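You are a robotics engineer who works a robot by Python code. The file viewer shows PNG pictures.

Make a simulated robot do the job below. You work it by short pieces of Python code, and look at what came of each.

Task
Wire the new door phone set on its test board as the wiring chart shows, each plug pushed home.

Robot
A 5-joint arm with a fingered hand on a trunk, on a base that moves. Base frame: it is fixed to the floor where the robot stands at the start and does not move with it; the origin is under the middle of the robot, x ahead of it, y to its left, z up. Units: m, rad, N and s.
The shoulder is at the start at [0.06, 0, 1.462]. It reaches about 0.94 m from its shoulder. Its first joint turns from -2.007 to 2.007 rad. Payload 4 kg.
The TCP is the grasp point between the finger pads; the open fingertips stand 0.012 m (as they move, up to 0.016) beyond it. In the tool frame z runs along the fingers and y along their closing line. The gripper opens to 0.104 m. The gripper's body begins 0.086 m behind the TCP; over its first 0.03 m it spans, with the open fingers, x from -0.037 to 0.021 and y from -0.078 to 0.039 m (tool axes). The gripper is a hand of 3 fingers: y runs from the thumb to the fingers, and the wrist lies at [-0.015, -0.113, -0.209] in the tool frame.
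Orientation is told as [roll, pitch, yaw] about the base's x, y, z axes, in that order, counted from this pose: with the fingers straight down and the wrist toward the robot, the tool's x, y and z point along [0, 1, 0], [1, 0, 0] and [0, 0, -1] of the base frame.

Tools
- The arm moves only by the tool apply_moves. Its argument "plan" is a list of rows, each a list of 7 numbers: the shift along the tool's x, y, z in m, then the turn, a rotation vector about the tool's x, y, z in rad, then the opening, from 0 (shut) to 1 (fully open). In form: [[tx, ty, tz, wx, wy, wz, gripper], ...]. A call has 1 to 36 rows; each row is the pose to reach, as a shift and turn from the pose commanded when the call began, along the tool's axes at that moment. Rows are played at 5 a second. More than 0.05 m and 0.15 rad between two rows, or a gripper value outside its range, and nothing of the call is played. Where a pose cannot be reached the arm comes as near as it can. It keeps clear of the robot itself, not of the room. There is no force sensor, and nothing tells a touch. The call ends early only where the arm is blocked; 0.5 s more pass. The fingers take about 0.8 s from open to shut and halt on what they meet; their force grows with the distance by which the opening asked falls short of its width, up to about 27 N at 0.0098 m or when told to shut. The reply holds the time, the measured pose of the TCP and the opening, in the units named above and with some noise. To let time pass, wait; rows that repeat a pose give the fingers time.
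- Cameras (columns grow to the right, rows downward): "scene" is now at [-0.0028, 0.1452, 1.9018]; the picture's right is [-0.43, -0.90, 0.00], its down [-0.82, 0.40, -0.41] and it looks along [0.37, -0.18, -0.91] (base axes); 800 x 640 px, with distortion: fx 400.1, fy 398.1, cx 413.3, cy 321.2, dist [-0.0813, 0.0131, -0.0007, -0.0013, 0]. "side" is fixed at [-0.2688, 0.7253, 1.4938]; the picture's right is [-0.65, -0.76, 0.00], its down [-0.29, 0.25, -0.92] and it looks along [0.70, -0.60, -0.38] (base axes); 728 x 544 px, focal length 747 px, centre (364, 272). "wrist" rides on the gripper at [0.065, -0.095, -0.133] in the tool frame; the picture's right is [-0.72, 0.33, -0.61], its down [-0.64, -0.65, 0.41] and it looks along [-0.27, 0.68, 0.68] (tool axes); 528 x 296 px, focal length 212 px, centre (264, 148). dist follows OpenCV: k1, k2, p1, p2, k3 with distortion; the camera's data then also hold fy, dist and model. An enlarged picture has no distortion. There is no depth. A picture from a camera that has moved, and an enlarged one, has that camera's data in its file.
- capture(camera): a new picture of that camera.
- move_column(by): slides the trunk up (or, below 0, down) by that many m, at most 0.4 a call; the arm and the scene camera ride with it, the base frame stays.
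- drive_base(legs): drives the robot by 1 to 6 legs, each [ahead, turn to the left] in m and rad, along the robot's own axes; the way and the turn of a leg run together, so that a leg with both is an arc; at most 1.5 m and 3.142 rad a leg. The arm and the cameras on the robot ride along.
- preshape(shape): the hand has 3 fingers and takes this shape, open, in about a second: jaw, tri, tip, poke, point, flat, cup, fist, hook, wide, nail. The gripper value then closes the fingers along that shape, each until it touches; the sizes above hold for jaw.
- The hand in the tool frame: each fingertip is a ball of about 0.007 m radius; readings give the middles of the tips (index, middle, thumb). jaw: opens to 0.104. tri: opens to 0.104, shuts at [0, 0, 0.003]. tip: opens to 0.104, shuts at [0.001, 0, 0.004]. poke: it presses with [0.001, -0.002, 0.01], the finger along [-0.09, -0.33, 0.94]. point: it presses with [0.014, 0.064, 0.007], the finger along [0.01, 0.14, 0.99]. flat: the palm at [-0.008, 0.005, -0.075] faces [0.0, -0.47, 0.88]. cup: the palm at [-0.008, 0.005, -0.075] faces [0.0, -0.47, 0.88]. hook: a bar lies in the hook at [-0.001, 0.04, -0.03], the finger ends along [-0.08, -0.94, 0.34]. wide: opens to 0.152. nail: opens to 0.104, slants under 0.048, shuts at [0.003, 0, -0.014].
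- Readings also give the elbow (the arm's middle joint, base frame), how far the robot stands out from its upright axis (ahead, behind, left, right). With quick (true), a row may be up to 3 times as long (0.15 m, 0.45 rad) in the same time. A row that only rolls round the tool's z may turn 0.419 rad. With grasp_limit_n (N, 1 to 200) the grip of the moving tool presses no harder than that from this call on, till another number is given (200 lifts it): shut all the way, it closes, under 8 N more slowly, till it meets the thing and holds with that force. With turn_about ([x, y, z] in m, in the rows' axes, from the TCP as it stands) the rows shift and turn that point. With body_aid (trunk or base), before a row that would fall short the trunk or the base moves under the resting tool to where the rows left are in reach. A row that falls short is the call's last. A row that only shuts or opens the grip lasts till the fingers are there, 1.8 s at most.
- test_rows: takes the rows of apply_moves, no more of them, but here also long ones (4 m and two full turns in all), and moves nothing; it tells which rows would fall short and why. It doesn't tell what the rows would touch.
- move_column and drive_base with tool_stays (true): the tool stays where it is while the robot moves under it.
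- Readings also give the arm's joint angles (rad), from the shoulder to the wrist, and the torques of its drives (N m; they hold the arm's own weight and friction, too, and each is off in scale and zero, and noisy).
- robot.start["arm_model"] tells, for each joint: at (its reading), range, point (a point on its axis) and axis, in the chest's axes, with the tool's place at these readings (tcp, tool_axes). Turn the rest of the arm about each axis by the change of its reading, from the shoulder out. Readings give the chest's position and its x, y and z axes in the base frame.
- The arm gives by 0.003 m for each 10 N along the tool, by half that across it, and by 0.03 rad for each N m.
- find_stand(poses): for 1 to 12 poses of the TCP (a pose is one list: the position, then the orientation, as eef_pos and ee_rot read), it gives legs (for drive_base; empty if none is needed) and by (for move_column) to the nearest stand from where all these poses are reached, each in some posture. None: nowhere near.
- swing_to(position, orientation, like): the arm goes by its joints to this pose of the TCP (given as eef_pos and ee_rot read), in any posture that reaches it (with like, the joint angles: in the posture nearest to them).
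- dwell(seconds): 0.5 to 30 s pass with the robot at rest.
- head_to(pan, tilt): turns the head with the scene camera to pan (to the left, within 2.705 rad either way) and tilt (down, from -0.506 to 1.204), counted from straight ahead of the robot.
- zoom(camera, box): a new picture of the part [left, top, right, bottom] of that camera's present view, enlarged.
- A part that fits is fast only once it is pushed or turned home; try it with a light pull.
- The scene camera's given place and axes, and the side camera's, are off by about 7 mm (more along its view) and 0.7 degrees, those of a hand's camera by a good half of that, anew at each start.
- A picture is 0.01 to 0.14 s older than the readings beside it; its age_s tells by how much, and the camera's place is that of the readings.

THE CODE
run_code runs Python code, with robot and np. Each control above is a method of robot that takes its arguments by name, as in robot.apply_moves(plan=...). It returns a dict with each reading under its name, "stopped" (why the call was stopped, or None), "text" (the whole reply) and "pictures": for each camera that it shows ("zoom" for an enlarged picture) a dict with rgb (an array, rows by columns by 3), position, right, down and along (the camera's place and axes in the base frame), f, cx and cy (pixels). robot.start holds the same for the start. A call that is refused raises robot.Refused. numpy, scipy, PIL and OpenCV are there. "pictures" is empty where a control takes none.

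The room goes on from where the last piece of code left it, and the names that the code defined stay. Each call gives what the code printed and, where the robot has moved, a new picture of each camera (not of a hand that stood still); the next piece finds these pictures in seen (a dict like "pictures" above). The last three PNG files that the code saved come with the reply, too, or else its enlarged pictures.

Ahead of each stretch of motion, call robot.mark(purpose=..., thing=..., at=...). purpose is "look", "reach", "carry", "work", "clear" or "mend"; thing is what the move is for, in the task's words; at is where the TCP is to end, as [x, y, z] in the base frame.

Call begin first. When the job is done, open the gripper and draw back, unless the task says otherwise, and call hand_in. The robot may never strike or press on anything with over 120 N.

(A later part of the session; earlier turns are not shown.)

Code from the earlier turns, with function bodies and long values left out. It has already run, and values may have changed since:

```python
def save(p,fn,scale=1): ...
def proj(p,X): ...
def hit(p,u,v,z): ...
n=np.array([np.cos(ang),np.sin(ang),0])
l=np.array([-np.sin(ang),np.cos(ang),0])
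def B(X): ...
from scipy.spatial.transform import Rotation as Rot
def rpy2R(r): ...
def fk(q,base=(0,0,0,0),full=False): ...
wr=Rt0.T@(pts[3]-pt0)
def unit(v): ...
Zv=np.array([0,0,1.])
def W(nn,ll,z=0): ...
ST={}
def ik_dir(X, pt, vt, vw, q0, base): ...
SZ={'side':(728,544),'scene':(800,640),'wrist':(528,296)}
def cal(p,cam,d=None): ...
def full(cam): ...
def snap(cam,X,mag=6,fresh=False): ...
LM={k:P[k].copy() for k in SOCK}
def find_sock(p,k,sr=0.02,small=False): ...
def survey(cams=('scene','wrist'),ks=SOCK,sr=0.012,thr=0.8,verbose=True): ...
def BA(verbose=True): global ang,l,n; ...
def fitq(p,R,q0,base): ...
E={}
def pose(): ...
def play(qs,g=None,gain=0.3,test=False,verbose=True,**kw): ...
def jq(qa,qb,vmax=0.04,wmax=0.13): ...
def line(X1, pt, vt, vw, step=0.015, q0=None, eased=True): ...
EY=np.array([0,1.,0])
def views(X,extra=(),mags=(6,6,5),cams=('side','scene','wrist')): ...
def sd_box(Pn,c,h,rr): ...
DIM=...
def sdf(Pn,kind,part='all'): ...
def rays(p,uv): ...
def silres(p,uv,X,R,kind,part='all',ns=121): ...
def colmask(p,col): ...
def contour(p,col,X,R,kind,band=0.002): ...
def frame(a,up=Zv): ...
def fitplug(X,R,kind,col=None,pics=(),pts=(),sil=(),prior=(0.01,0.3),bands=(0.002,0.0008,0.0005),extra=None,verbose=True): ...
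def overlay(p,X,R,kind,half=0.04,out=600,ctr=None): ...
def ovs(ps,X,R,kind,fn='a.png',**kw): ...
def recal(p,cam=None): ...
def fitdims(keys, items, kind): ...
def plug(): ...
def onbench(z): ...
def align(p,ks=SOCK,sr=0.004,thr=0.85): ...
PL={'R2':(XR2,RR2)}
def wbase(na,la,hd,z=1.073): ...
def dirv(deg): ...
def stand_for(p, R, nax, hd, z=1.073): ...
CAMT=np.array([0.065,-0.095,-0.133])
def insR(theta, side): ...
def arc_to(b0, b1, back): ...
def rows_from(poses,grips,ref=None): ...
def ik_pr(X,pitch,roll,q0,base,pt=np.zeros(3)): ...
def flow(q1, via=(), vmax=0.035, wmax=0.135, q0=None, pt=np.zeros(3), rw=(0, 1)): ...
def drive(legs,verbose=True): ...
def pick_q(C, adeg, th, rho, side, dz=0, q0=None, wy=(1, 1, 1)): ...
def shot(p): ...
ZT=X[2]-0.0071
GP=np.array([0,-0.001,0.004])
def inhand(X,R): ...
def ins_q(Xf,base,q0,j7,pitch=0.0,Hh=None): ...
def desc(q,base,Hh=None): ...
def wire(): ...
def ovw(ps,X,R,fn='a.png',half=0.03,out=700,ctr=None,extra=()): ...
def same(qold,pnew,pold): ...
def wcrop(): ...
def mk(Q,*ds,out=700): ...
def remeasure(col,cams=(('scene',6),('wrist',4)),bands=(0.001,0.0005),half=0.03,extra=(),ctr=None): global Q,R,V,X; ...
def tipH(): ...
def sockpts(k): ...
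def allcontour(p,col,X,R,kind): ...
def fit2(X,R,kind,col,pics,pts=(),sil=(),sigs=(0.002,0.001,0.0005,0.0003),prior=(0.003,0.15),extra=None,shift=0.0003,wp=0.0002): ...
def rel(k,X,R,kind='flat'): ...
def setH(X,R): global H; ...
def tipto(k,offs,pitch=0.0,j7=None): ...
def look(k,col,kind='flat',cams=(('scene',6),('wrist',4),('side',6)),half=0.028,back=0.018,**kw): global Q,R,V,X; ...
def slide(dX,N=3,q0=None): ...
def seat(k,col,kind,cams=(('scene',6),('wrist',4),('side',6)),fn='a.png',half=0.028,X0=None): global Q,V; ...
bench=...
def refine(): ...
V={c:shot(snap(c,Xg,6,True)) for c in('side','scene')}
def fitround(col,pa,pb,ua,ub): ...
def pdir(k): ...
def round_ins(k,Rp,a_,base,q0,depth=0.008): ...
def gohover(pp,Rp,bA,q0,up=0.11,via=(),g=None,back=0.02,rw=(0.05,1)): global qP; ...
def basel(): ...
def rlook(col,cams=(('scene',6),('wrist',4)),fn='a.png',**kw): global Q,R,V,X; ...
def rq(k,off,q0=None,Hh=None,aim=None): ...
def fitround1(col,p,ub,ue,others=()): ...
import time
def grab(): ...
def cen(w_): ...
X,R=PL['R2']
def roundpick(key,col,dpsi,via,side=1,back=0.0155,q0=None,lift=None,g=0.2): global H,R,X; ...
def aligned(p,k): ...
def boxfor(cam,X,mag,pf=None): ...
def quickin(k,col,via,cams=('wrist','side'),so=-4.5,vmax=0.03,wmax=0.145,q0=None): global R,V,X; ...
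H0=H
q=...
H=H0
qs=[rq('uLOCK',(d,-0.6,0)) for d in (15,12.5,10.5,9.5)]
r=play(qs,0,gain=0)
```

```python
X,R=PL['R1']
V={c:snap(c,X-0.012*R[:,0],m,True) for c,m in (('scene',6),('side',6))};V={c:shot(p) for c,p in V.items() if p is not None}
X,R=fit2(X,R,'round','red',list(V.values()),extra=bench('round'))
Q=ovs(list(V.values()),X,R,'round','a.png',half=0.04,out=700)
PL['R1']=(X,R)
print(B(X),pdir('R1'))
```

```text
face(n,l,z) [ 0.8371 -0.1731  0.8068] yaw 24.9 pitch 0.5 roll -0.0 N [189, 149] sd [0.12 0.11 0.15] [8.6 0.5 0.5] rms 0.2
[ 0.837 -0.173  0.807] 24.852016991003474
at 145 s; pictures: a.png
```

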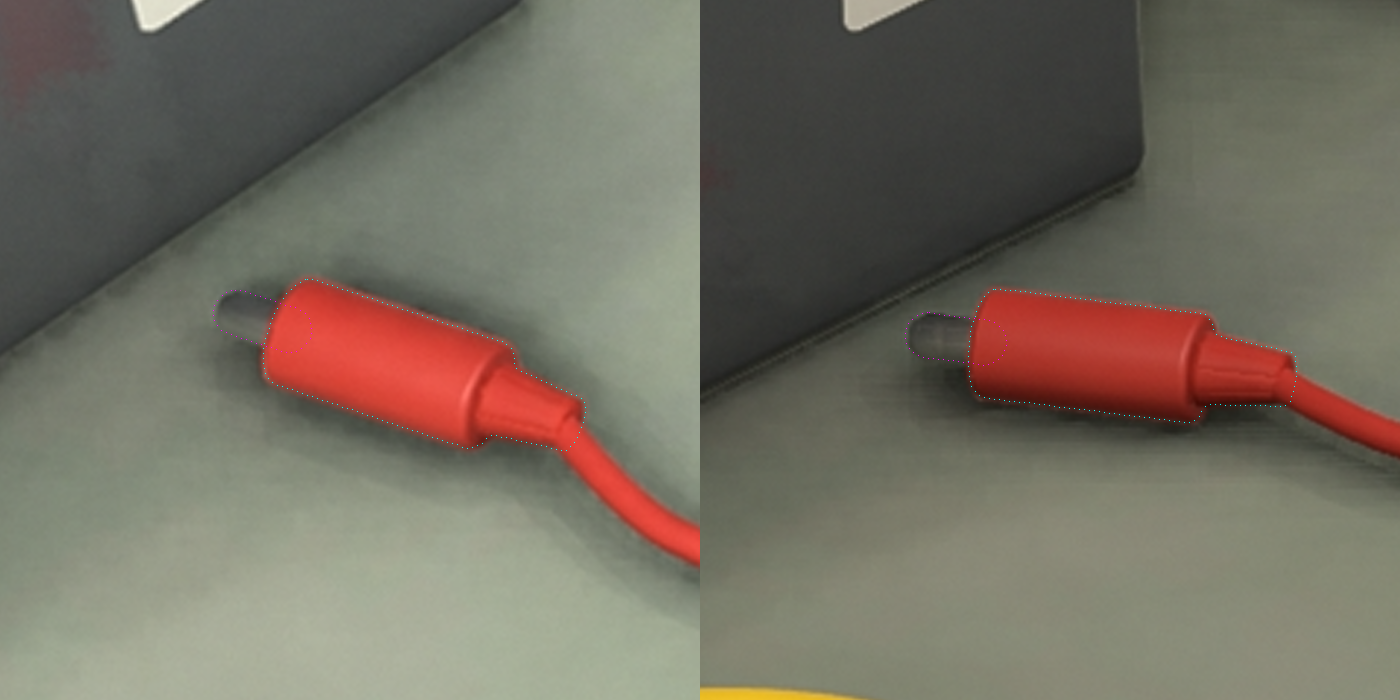

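```python
X,R=PL['R1']
for dpsi in (0,2,3.5,5):
    C=X-0.0155*R[:,0];C[2]=ZT+0.0058;a=dirv(pdir('R1')+dpsi)
    qP,e=ik_dir(C,GP,EY,-np.cross(Zv,a),np.array([-1.2,1.1,1.3,-0.3,1.2]),E['base']);p_,R_=fk(qP,E['base'])
    print(dpsi,round(e,5),qP.round(3),'theta',np.degrees(np.arctan2(R_[:,2]@a,-R_[2,2])).round(1),'cam',B(p_+R_@CAMT),'wrist',B(p_+R_@wr))
    print('  ins',round_ins('hLOCK',R_,R[:,0],E['base'],np.array([-1.2,1.2,0.9,0.26,1.8])))
print(E['q'],ST['R'][:,2]@np.c_[n,l,Zv],ST['R'][:,1]@np.c_[n,l,Zv])
```

```text
0 0.0 [-1.308  1.144  1.474 -0.675  1.271] theta 62.8 cam [ 0.7   -0.133  0.927] wrist [ 0.597 -0.16   0.891]
  ins (np.float64(0.0), 0.6, array([-1.32,  1.05,  1.29, -0.02,  2.06]), 'cam', array([ 0.762, -0.205,  1.003]), 'ytool_z', np.float64(-0.69))
2 0.0 [-1.308  1.107  1.461 -0.535  1.185] theta 56.0 cam [ 0.712 -0.131  0.937] wrist [ 0.607 -0.163  0.913]
  ins (np.float64(0.0), 0.607, array([-1.32,  1.05,  1.25,  0.06,  1.91]), 'cam', array([ 0.774, -0.198,  1.009]), 'ytool_z', np.float64(-0.61))
3.5 0.0 [-1.308  1.09   1.445 -0.449  1.13 ] theta 51.9 cam [ 0.719 -0.129  0.942] wrist [ 0.614 -0.165  0.926]
  ins (np.float64(0.0), 0.613, array([-1.32,  1.06,  1.21,  0.12,  1.81]), 'cam', array([ 0.782, -0.194,  1.013]), 'ytool_z', np.float64(-0.57))
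5 0.0 [-1.308  1.079  1.427 -0.375  1.079] theta 48.3 cam [ 0.725 -0.127  0.946] wrist [ 0.62  -0.166  0.937]
  ins (np.float64(0.0), 0.618, array([-1.31,  1.06,  1.18,  0.17,  1.73]), 'cam', array([ 0.788, -0.19 ,  1.016]), 'ytool_z', np.float64(-0.54))
[-1.1413  1.1522  1.0135  0.2027  1.7322] [ 0.8206  0.2744 -0.5013] [-0.0316 -0.854  -0.5193]
at 145 s; pictures: none, as the robot has not moved
```

```python
p0,R0=pose()
E['q']=fitq(p0,R0,E['q'],E['base'])[0]*0.5+E['q']*0.5
qW=slide(-0.05*R0[:,2]+np.array([0,0,0.004]),4)
robot.mark(purpose='clear',thing='red plug in the LOCK unit',at=[float(x) for x in fk(qW[-1],E['base'])[0]])
r=play([E['q']]+qW,0.22,gain=0)
X,R=PL['R1']
robot.mark(purpose='reach',thing='second red plug',at=[float(x) for x in X-0.0155*R[:,0]])
roundpick('R1','red',3.0,lambda C:[W(0.785,-0.27,0.905),C+W(-0.012,0,0.075)])
rlook('red')
```

```text
t 146.9 pos(n,l,z) [ 0.7979 -0.3461  0.8842] err mm [0.1 2.1 0.3] rot [ 1.13  -0.277 -1.527] w 0.0221 tq [  0.15 -20.55  -6.14  -0.84  -0.15] chest [0.0728, 0.0584, 1.0726]
1.1651352235393564e-10 theta 53.183100892974494
t 151.6 pos(n,l,z) [ 0.8211 -0.1794  0.8145] err mm [ 0.4  2.5 -1.7] rot [ 1.556 -0.202 -1.103] w 0.0059 tq [  0.7  -20.71  -5.27  -1.    -0.12] chest [0.0728, 0.0584, 1.0725]
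[[0.0013, 0.0102, 0.0052], [-0.009, -0.0023, -0.0539], [-0.0001, -0.0134, 0.003]]
face(n,l,z) [ 0.836  -0.1696  0.811 ] yaw 29.0 pitch -0.0 roll -0.0 N [121, 105] sd [0.45 0.19 0.58] [8.6 1.9 1.3] rms 0.17
in hand face [-0.0149  0.0016  0.0104] theta 40.6 psi -5.5 roll -7.4 centre [-0.0054  0.0028  0.0023]
axis above GP mm 4.8 face ahead mm 15.1
at 152 s; pictures: scene, wrist, side, a.png
```

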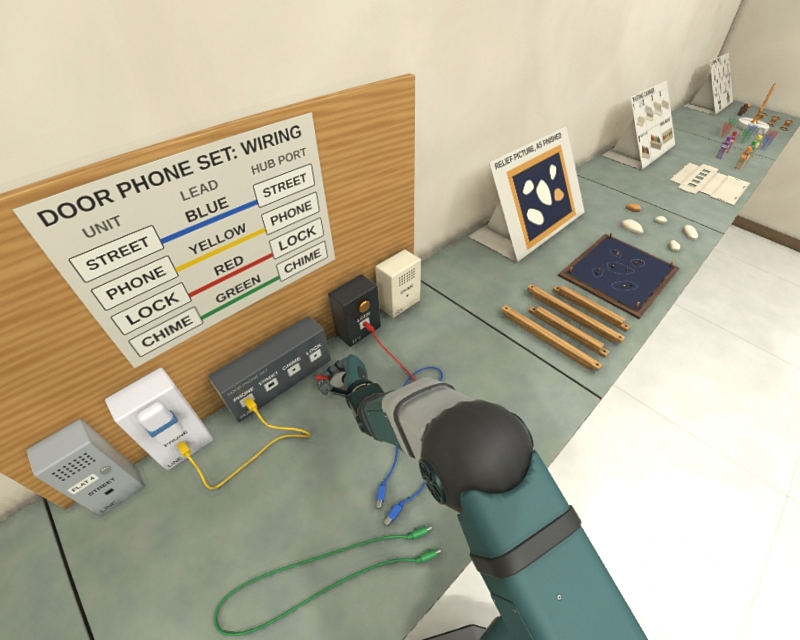

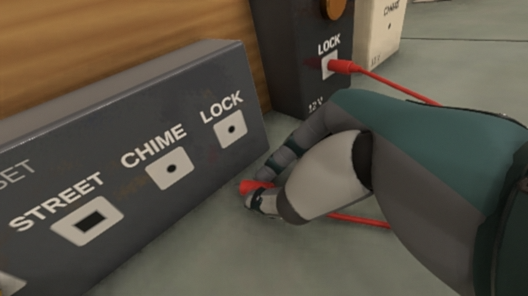

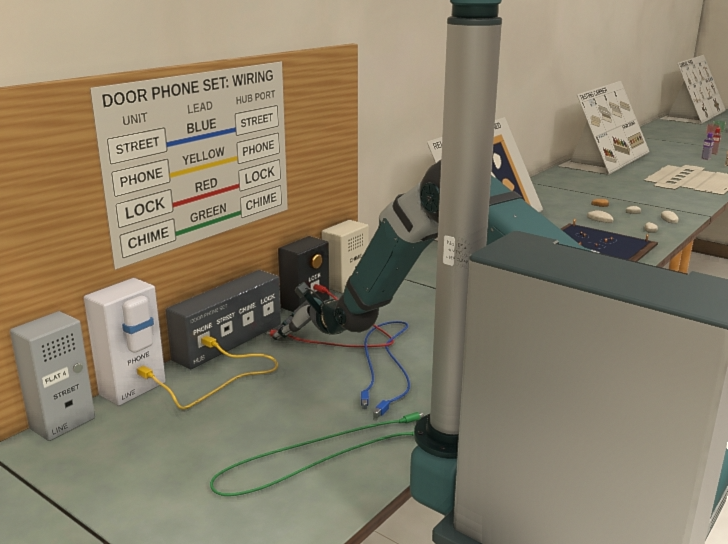

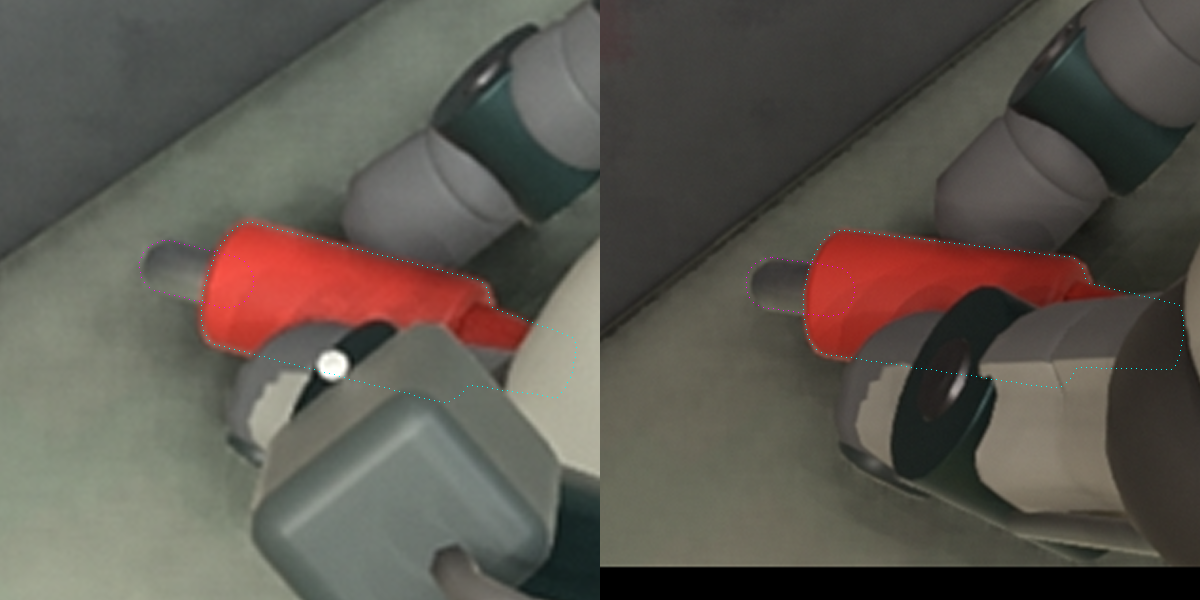

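```python
import types
for nm,f in list(globals().items()):
    if isinstance(f,types.FunctionType):
        names=set(f.__code__.co_names)
        for c in f.__code__.co_consts:
            if isinstance(c,types.CodeType): names|=set(c.co_names)
        if names&{'R0','p0','qW'}: print(nm,names&{'R0','p0','qW'})
```

```text
rpy2R {'R0'}
R2rpy {'R0'}
at 152 s; pictures: none, as the robot has not moved
```

```python
R0=np.array([[0,1,0],[1,0,0],[0,0,-1.]]).T
ST['R']=rpy2R(ST['r']['ee_rot'])
print('rot err',Rot.from_matrix(ST['R']@pose()[1].T).as_rotvec())
rlook('red',cams=(('scene',6),('wrist',4),('side',6)))
```

```text
rot err [-0.0019  0.0039  0.0029]
face(n,l,z) [ 0.8363 -0.1698  0.8105] yaw 28.9 pitch -0.4 roll -0.0 N [120, 106, 86] sd [0.13 0.13 0.18] [8.6 1.2 0.9] rms 0.18
in hand face [ 0.0076 -0.0013  0.0167] theta 53.3 psi -0.9 roll -89.1 centre [ 0.0002 -0.0012  0.0067]
axis above GP mm -1.5 face ahead mm 14.8
at 152 s; pictures: a.png
```

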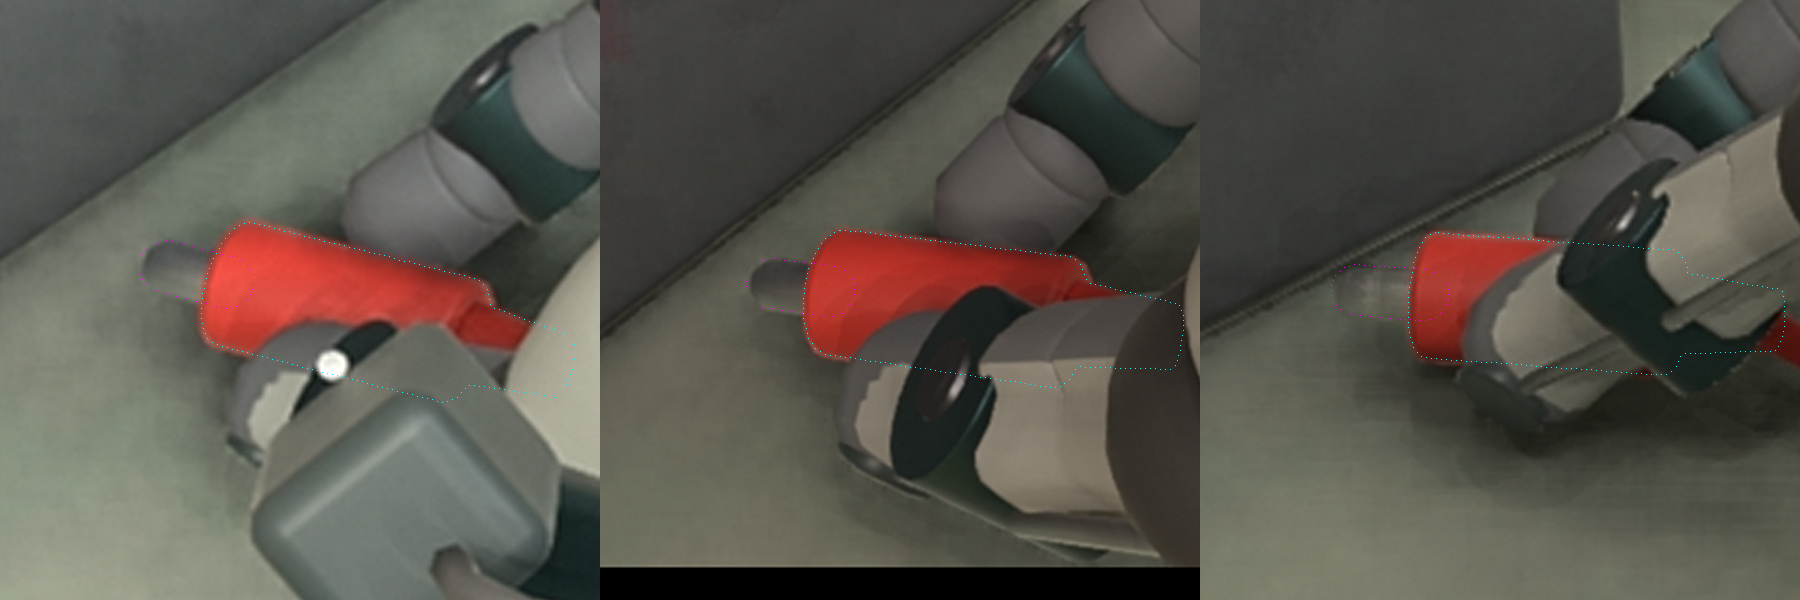

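```python
setH(X,R)
robot.mark(purpose='carry',thing='second red plug to the hub LOCK port',at=[float(x) for x in fk(rq('hLOCK',(5,0,0),np.array([-1.3,1.06,1.2,0.12,1.8])),E['base'])[0]])
ok=quickin('hLOCK','red',lambda p0,p1:[p0+W(-0.002,0,0.02),p1+W(-0.008,0,-0.003)],q0=np.array([-1.3,1.06,1.2,0.12,1.8]))
v=look('hLOCK','red','round')
```

```text
{'yaw': -0.0, 'pitch': 0.0, 'roll': 39.2, 'reach': 0.593, 'q': array([-1.306,  0.993,  1.327,  0.107,  1.917])} 0.614
8 [-0.0152 -0.015  -0.0144 -0.0133 -0.0116 -0.0092 -0.006  -0.0045]
face(n,l,z) [ 0.8443 -0.1909  0.8487] yaw 0.8 pitch -0.7 roll 39.2 N [104, 79] sd [0.11 0.09 0.18] [4.6 0.4 0.5] rms 0.39
tip - socket (n,l,z) mm [-5.92 -0.97 -1.27]
t 155.1 pos(n,l,z) [ 0.8364 -0.1916  0.8515] err mm [-1.1  2.9 -1.7] rot [-0.003  0.003  0.005] w 0.0051 tq [ -0.18 -21.79  -7.26  -1.28  -0.08] chest [0.0725, 0.0582, 1.0726]
wall 2.3298802375793457 [153.8, None, None]
ok True {'wrist': array([-0.0001,  0.0004,  0.0001]), 'side': array([-0.    ,  0.0001,  0.    ])} 4559
face(n,l,z) [ 0.8531 -0.1895  0.8491] yaw -1.2 pitch 5.2 roll 39.6 N [54, 101, 90] sd [0.1  0.1  0.17] [8.6 0.4 0.6] rms 0.54
tip - socket (n,l,z) mm [2.75 0.15 0.21]
in hand face [ 0.0073 -0.0005  0.0154] theta 49.0 psi -3.4 roll -86.6 centre [-0.0009  0.0003  0.0059]
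at 155 s; pictures: scene, wrist, side, b.png, a.png
```

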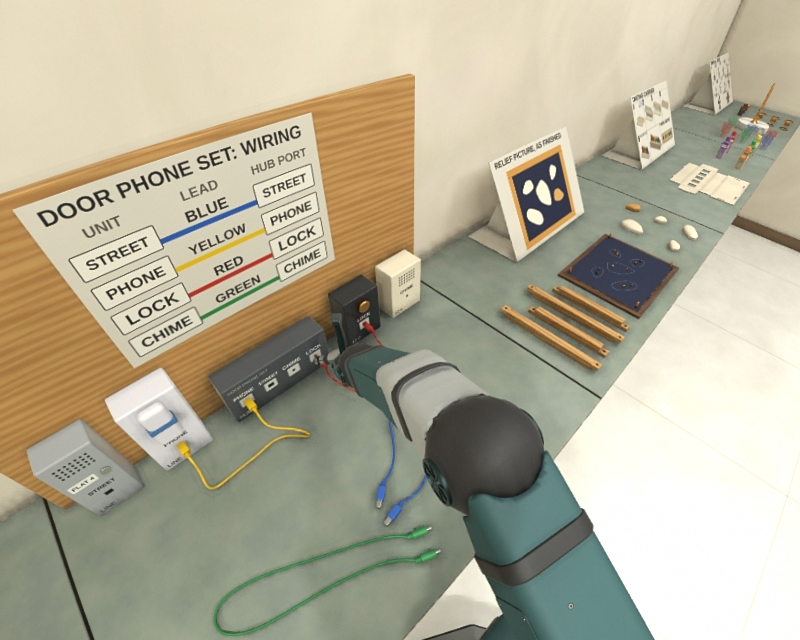

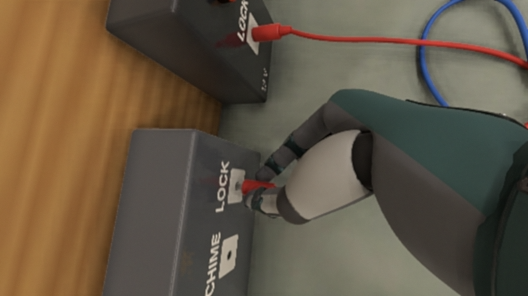

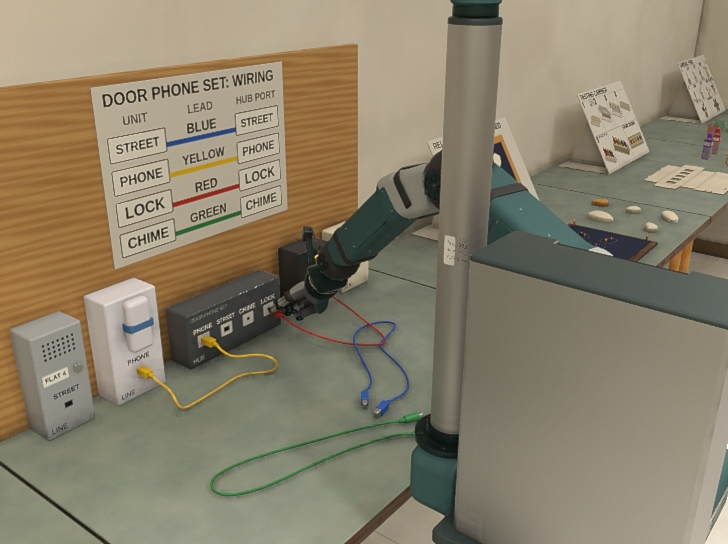

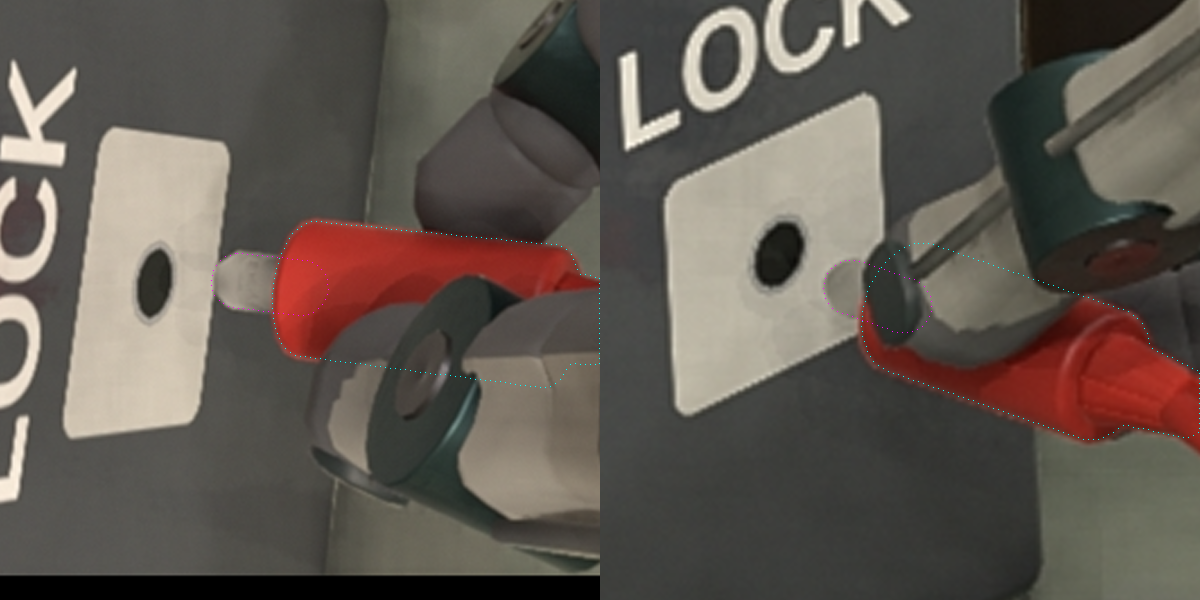

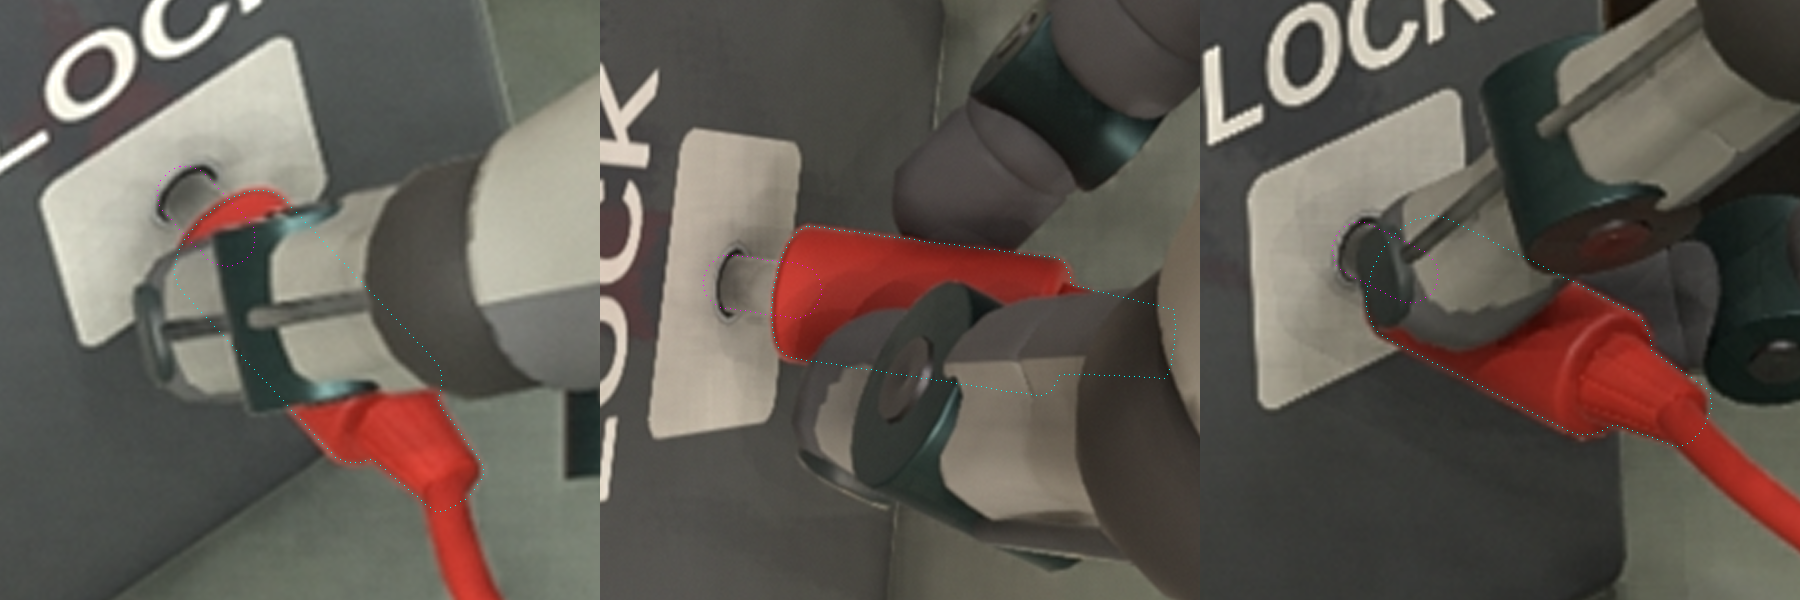

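```python
robot.mark(purpose='work',thing='push the red plug home in the hub LOCK port',at=[float(x) for x in fk(rq('hLOCK',(17.5,0,1.8)),E['base'])[0]])
qs=[rq('hLOCK',o) for o in ((6,0,1.8),(8,0,2.0),(11.5,0,2.0),(15,0,1.8),(17.5,0,1.8))]
r=play(qs,0,gain=0,grasp_limit_n=16)
v=look('hLOCK','red','round')
```

```text
t 156.6 pos(n,l,z) [ 0.8449 -0.1937  0.8539] err mm [-4.7  0.6 -0.8] rot [-0.005  0.005  0.002] w 0.0063 tq [ -2.89 -22.72  -8.34  -2.15  -0.11] chest [0.0721, 0.0594, 1.0726]
face(n,l,z) [ 0.861  -0.1895  0.8501] yaw 1.7 pitch 2.0 roll 40.2 N [28, 50, 44] sd [0.6  0.2  0.24] [8.6 0.6 0.8] rms 0.34
tip - socket (n,l,z) mm [10.83  0.6   0.58]
in hand face [ 0.0048 -0.0012  0.0164] theta 53.9 psi -4.0 roll -86.0 centre [-0.0025 -0.0003  0.0063]
at 157 s; pictures: scene, wrist, side, a.png
```

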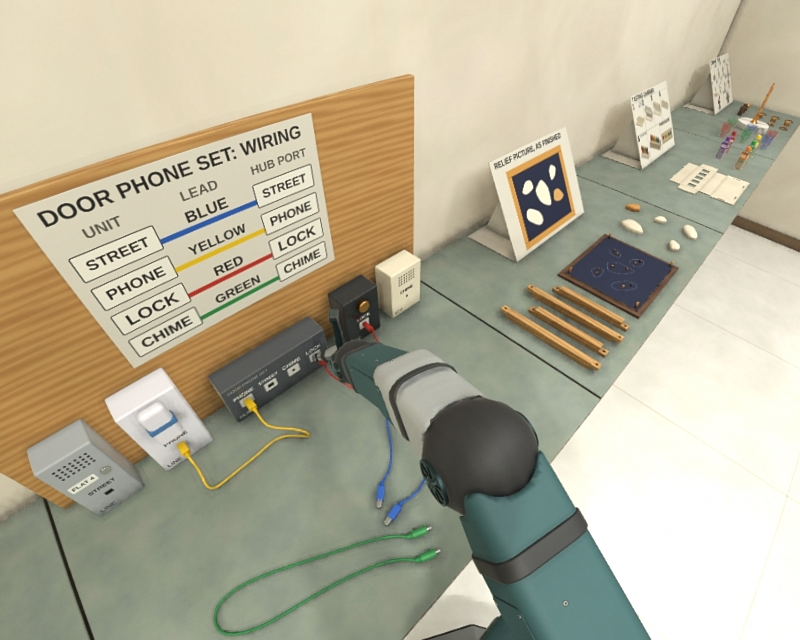

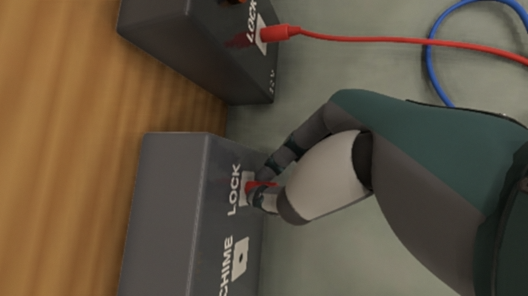

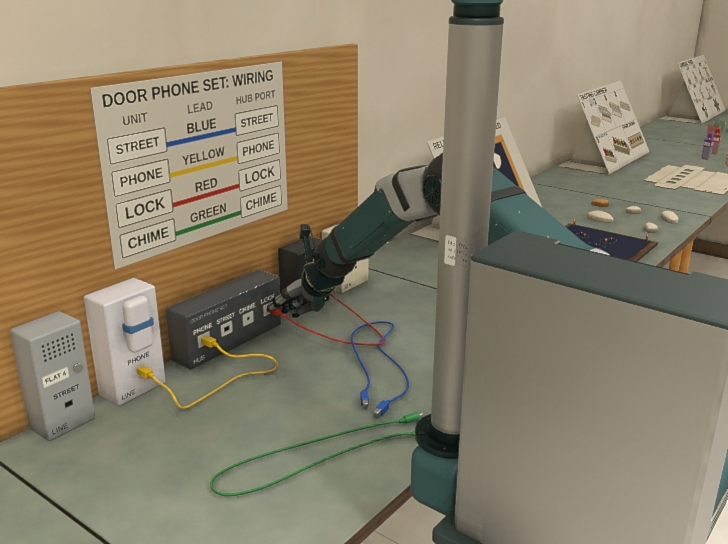

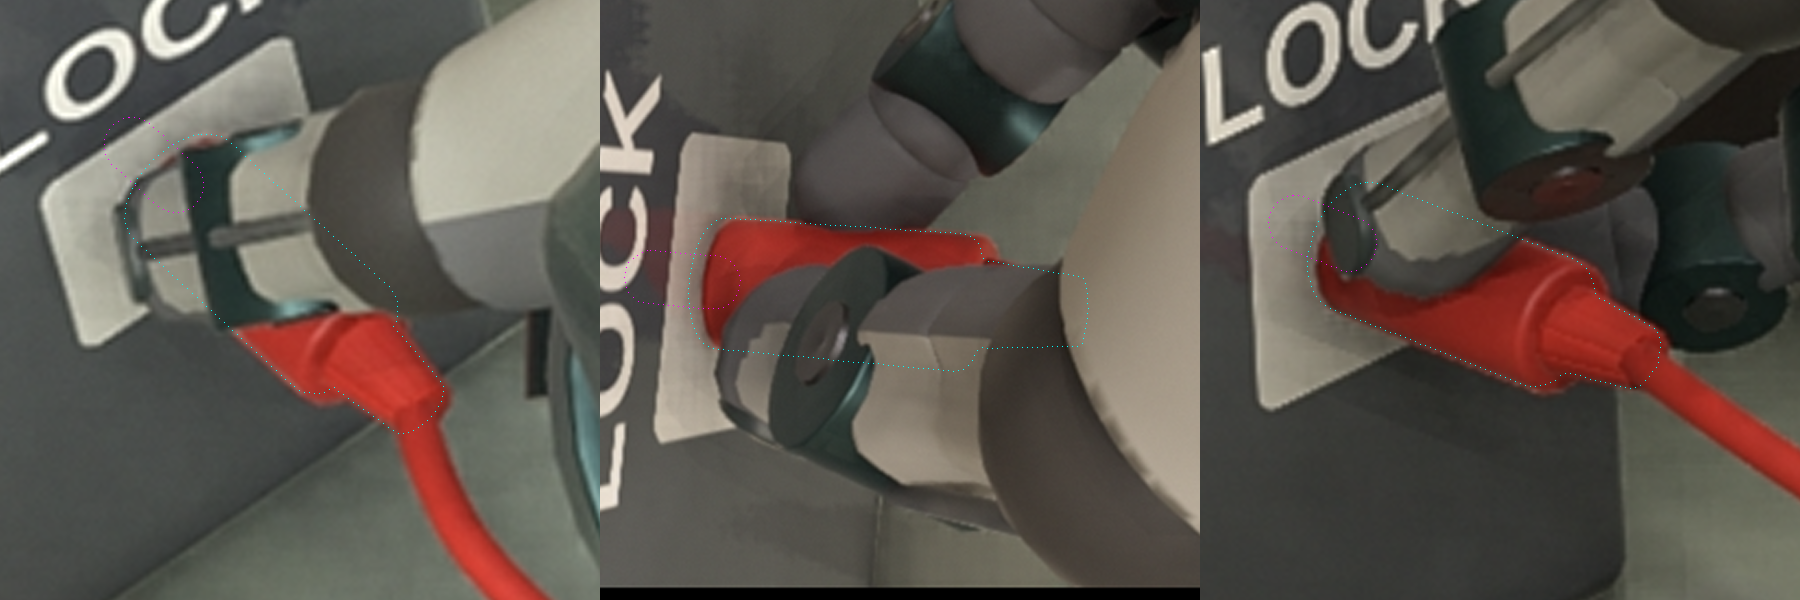

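```python
robot.mark(purpose='work',thing='red plug in the hub LOCK port: light pull',at=[float(x) for x in fk(rq('hLOCK',(9.5,0,1.8)),E['base'])[0]])
qs=[rq('hLOCK',(d,0,1.8)) for d in (15,12.5,10.5,9.5)]
r=play(qs,0,gain=0)
survey(('wrist','scene'),sr=0.005,verbose=False);BA(False)
seat('hLOCK','red','round');seat('uLOCK','red','round',fn='b.png')
```

```text
t 157.9 pos(n,l,z) [ 0.8409 -0.1954  0.8567] err mm [-0.5 -1.1  1.9] rot [-0.001 -0.     0.002] w 0.0036 tq [ -2.34 -19.7   -4.22  -0.17  -0.27] chest [0.0728, 0.0575, 1.0726]
face(n,l,z) [ 0.8592 -0.189   0.8502] yaw -5.4 pitch 2.7 roll 0.1 N [106, 146, 100] sd [0.07 0.07 0.14] [8.6 0.4 0.3] rms 0.22
hLOCK gap mm 0.3 l 0.76 z 0.29
face(n,l,z) [ 0.8587 -0.3297  0.8515] yaw -1.1 pitch 2.2 roll 0.0 N [92, 84] sd [0.27 0.26 0.44] [8.6 1.3 0.9] rms 0.45
uLOCK gap mm 0.74 l 1.17 z 1.58
at 158 s; pictures: scene, wrist, side, a.png, b.png
```

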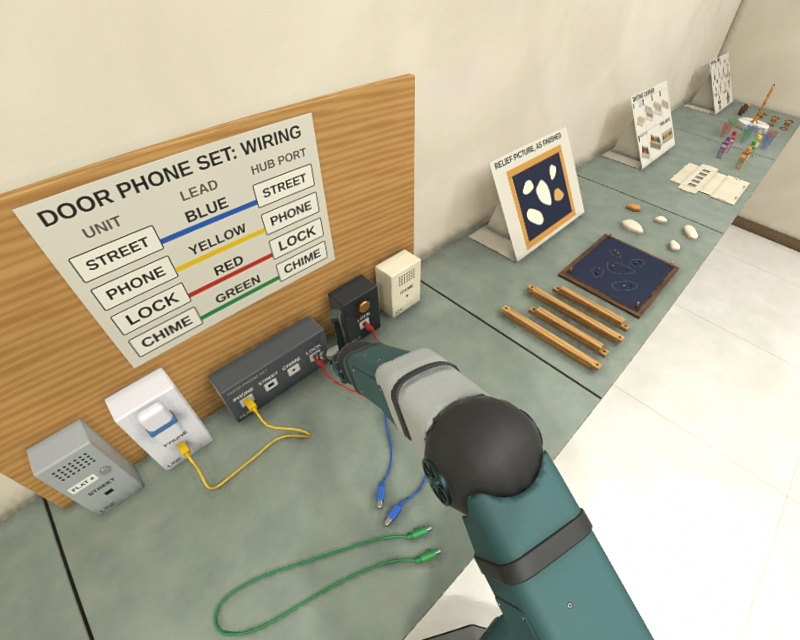

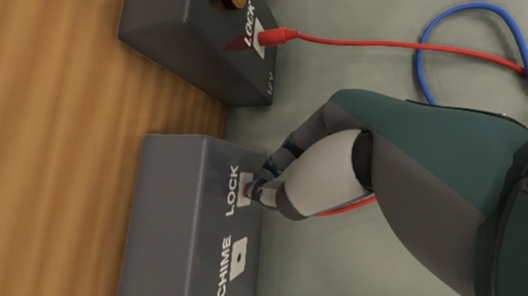

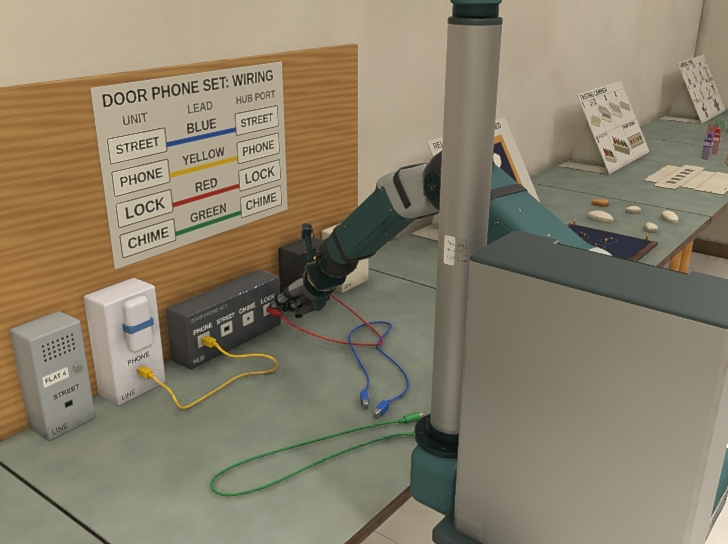

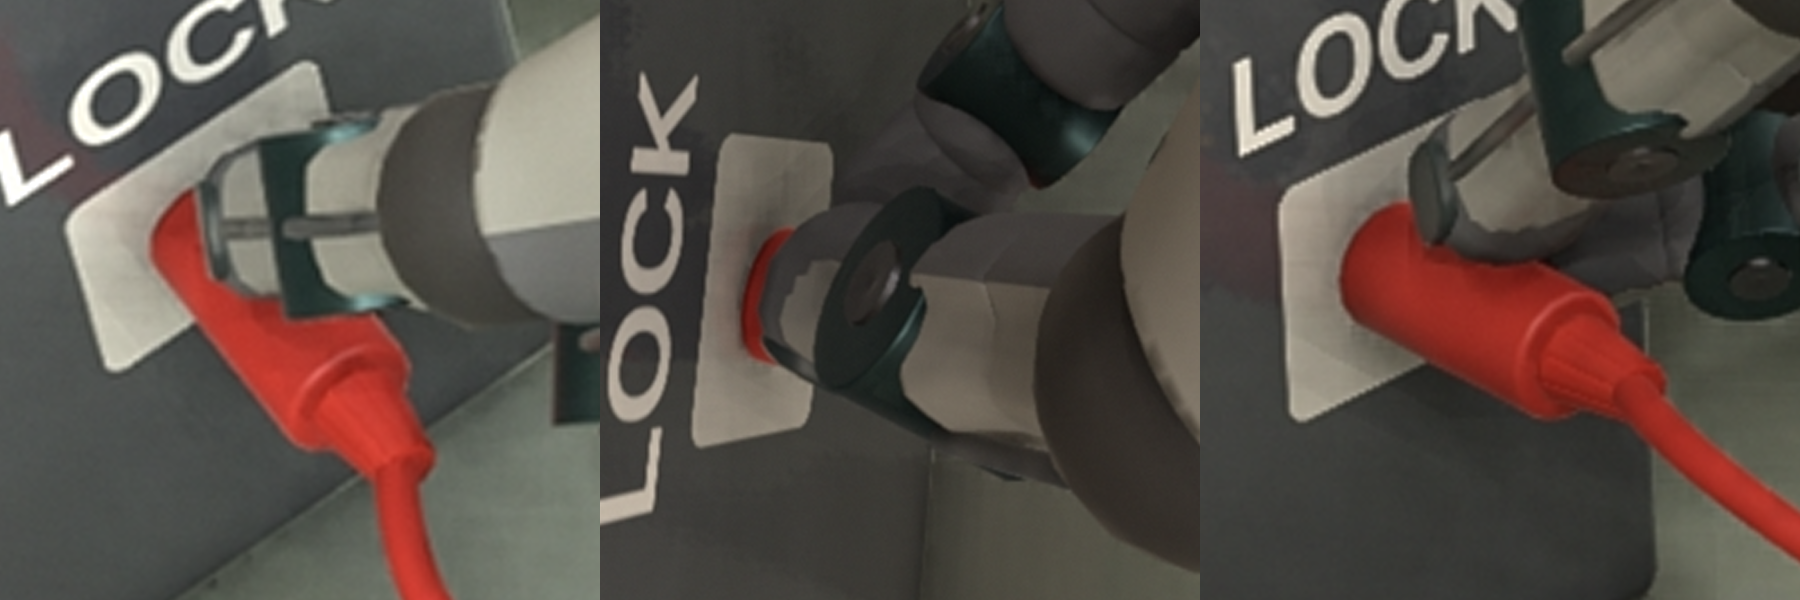

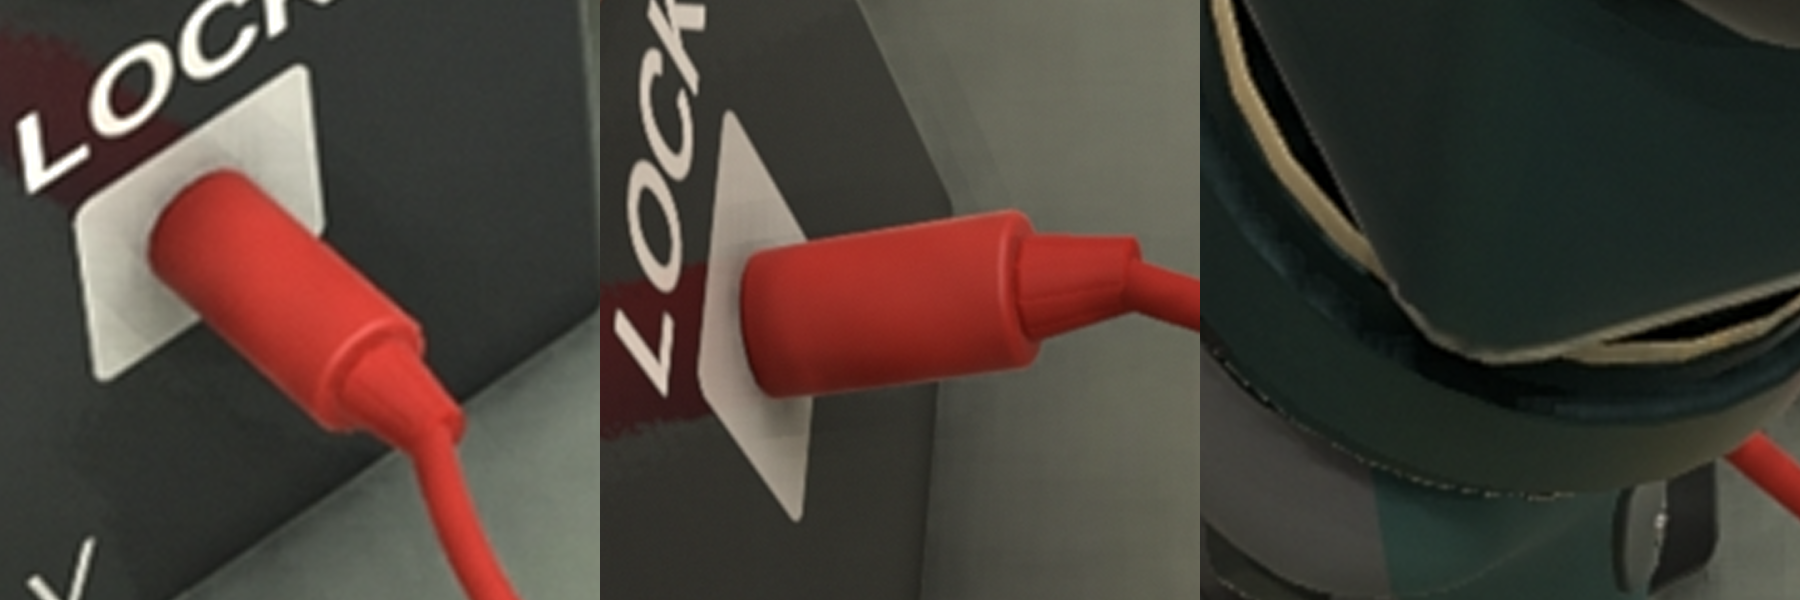

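```python
sc=shot(full('scene'));sd=shot(full('side'))
cB=hit(sc,388,505,ZT+0.007);cG=hit(sc,425,545,ZT+0.006);print(B(cB),B(cG))
pa=shot(snap('scene',cB,6));pb=shot(snap('side',cB,6));pc=shot(snap('scene',cG,6))
print(pa['rgb'].shape,pb['rgb'].shape)
save(pa,'a.png');save(pb,'b.png');save(pc,'c.png')
```

```text
[ 0.521 -0.095  0.808] [ 0.429 -0.095  0.807]
(640, 800, 3) (544, 728, 3)
at 158 s; pictures: a.png, b.png, c.png
```

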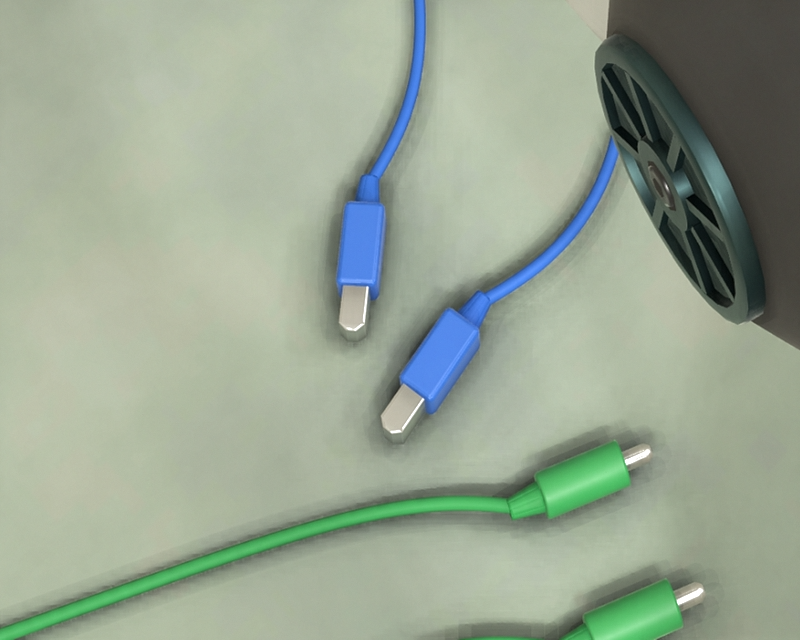

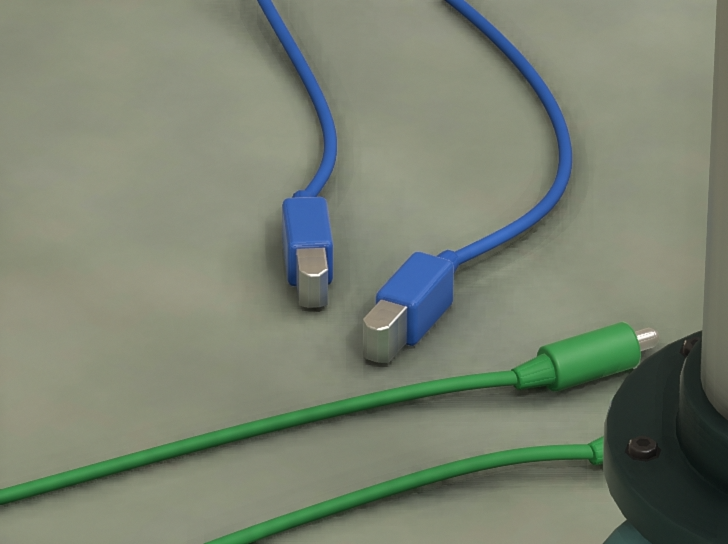

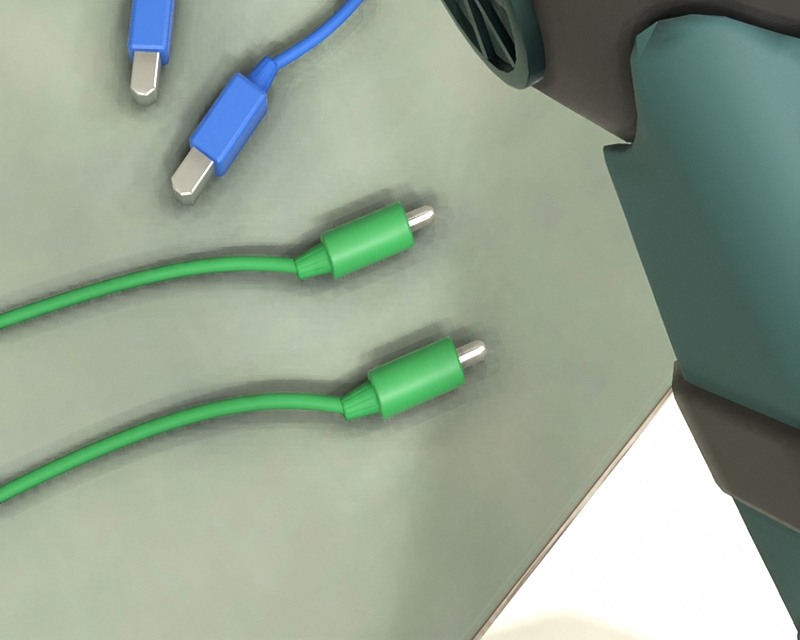

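```python
def fitflat1(col,p,uf,ub,others=()):
    # uf, ub: pixels of the top face's front and back ends
    zz=ZT+0.0142;Xf,Xb=hit(p,*uf,zz),hit(p,*ub,zz);aa=unit(Xf-Xb);X_=Xf.copy();X_[2]=ZT+0.0071
    return fit2(X_,np.c_[aa,Zv,np.cross(aa,Zv)],'flat',col,[p,*others],extra=lambda X,R:bench('flat')(X,R)+[R[2,2]/0.02])
PL['B1']=fitflat1('blue',pa,(358,286),(364,203),[pb])
PL['B2']=fitflat1('blue',pa,(413,385),(462,316),[pb])
PL['G1']=fitround1('green',pc,(425,213),(297,268),[pb])
PL['G2']=fitround1('green',pc,(477,349),(343,407))
ovw([pa,pb],*PL['B1'],'a.png',half=0.03,out=500);ovw([pa,pb],*PL['B2'],'b.png',half=0.03,out=500)
save(np.hstack([overlay(pc,*PL[k],'round',half=0.03,out=500)[0] for k in('G1','G2')]),'c.png')
for k in('B1','B2','G1','G2'): print(k,B(PL[k][0]),round(pdir(k),1))
```

```text
face(n,l,z) [ 0.5361 -0.0903  0.8083] yaw 132.0 pitch -0.4 roll 88.9 N [111, 56] sd [0.17 0.13 0.26] [0.4 0.3 1. ] rms 0.25
face(n,l,z) [ 0.5008 -0.0829  0.8077] yaw 100.2 pitch -0.0 roll 88.4 N [141, 60] sd [0.12 0.11 0.22] [0.5 0.3 0.6] rms 0.26
face(n,l,z) [ 0.4438 -0.1144  0.8067] yaw -114.2 pitch 0.4 roll 0.0 N [163, 99] sd [0.11 0.08 0.16] [8.6 0.5 0.3] rms 0.2
face(n,l,z) [ 0.4079 -0.0983  0.8072] yaw -114.0 pitch 0.2 roll -0.0 N [128] sd [0.13 0.14 0.49] [8.6 1.  0.4] rms 0.16
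B1 [ 0.536 -0.09   0.808] 132.0
B2 [ 0.501 -0.083  0.808] 100.2
G1 [ 0.444 -0.114  0.807] -114.2
G2 [ 0.408 -0.098  0.807] -114.0
at 158 s; pictures: a.png, b.png, c.png
```

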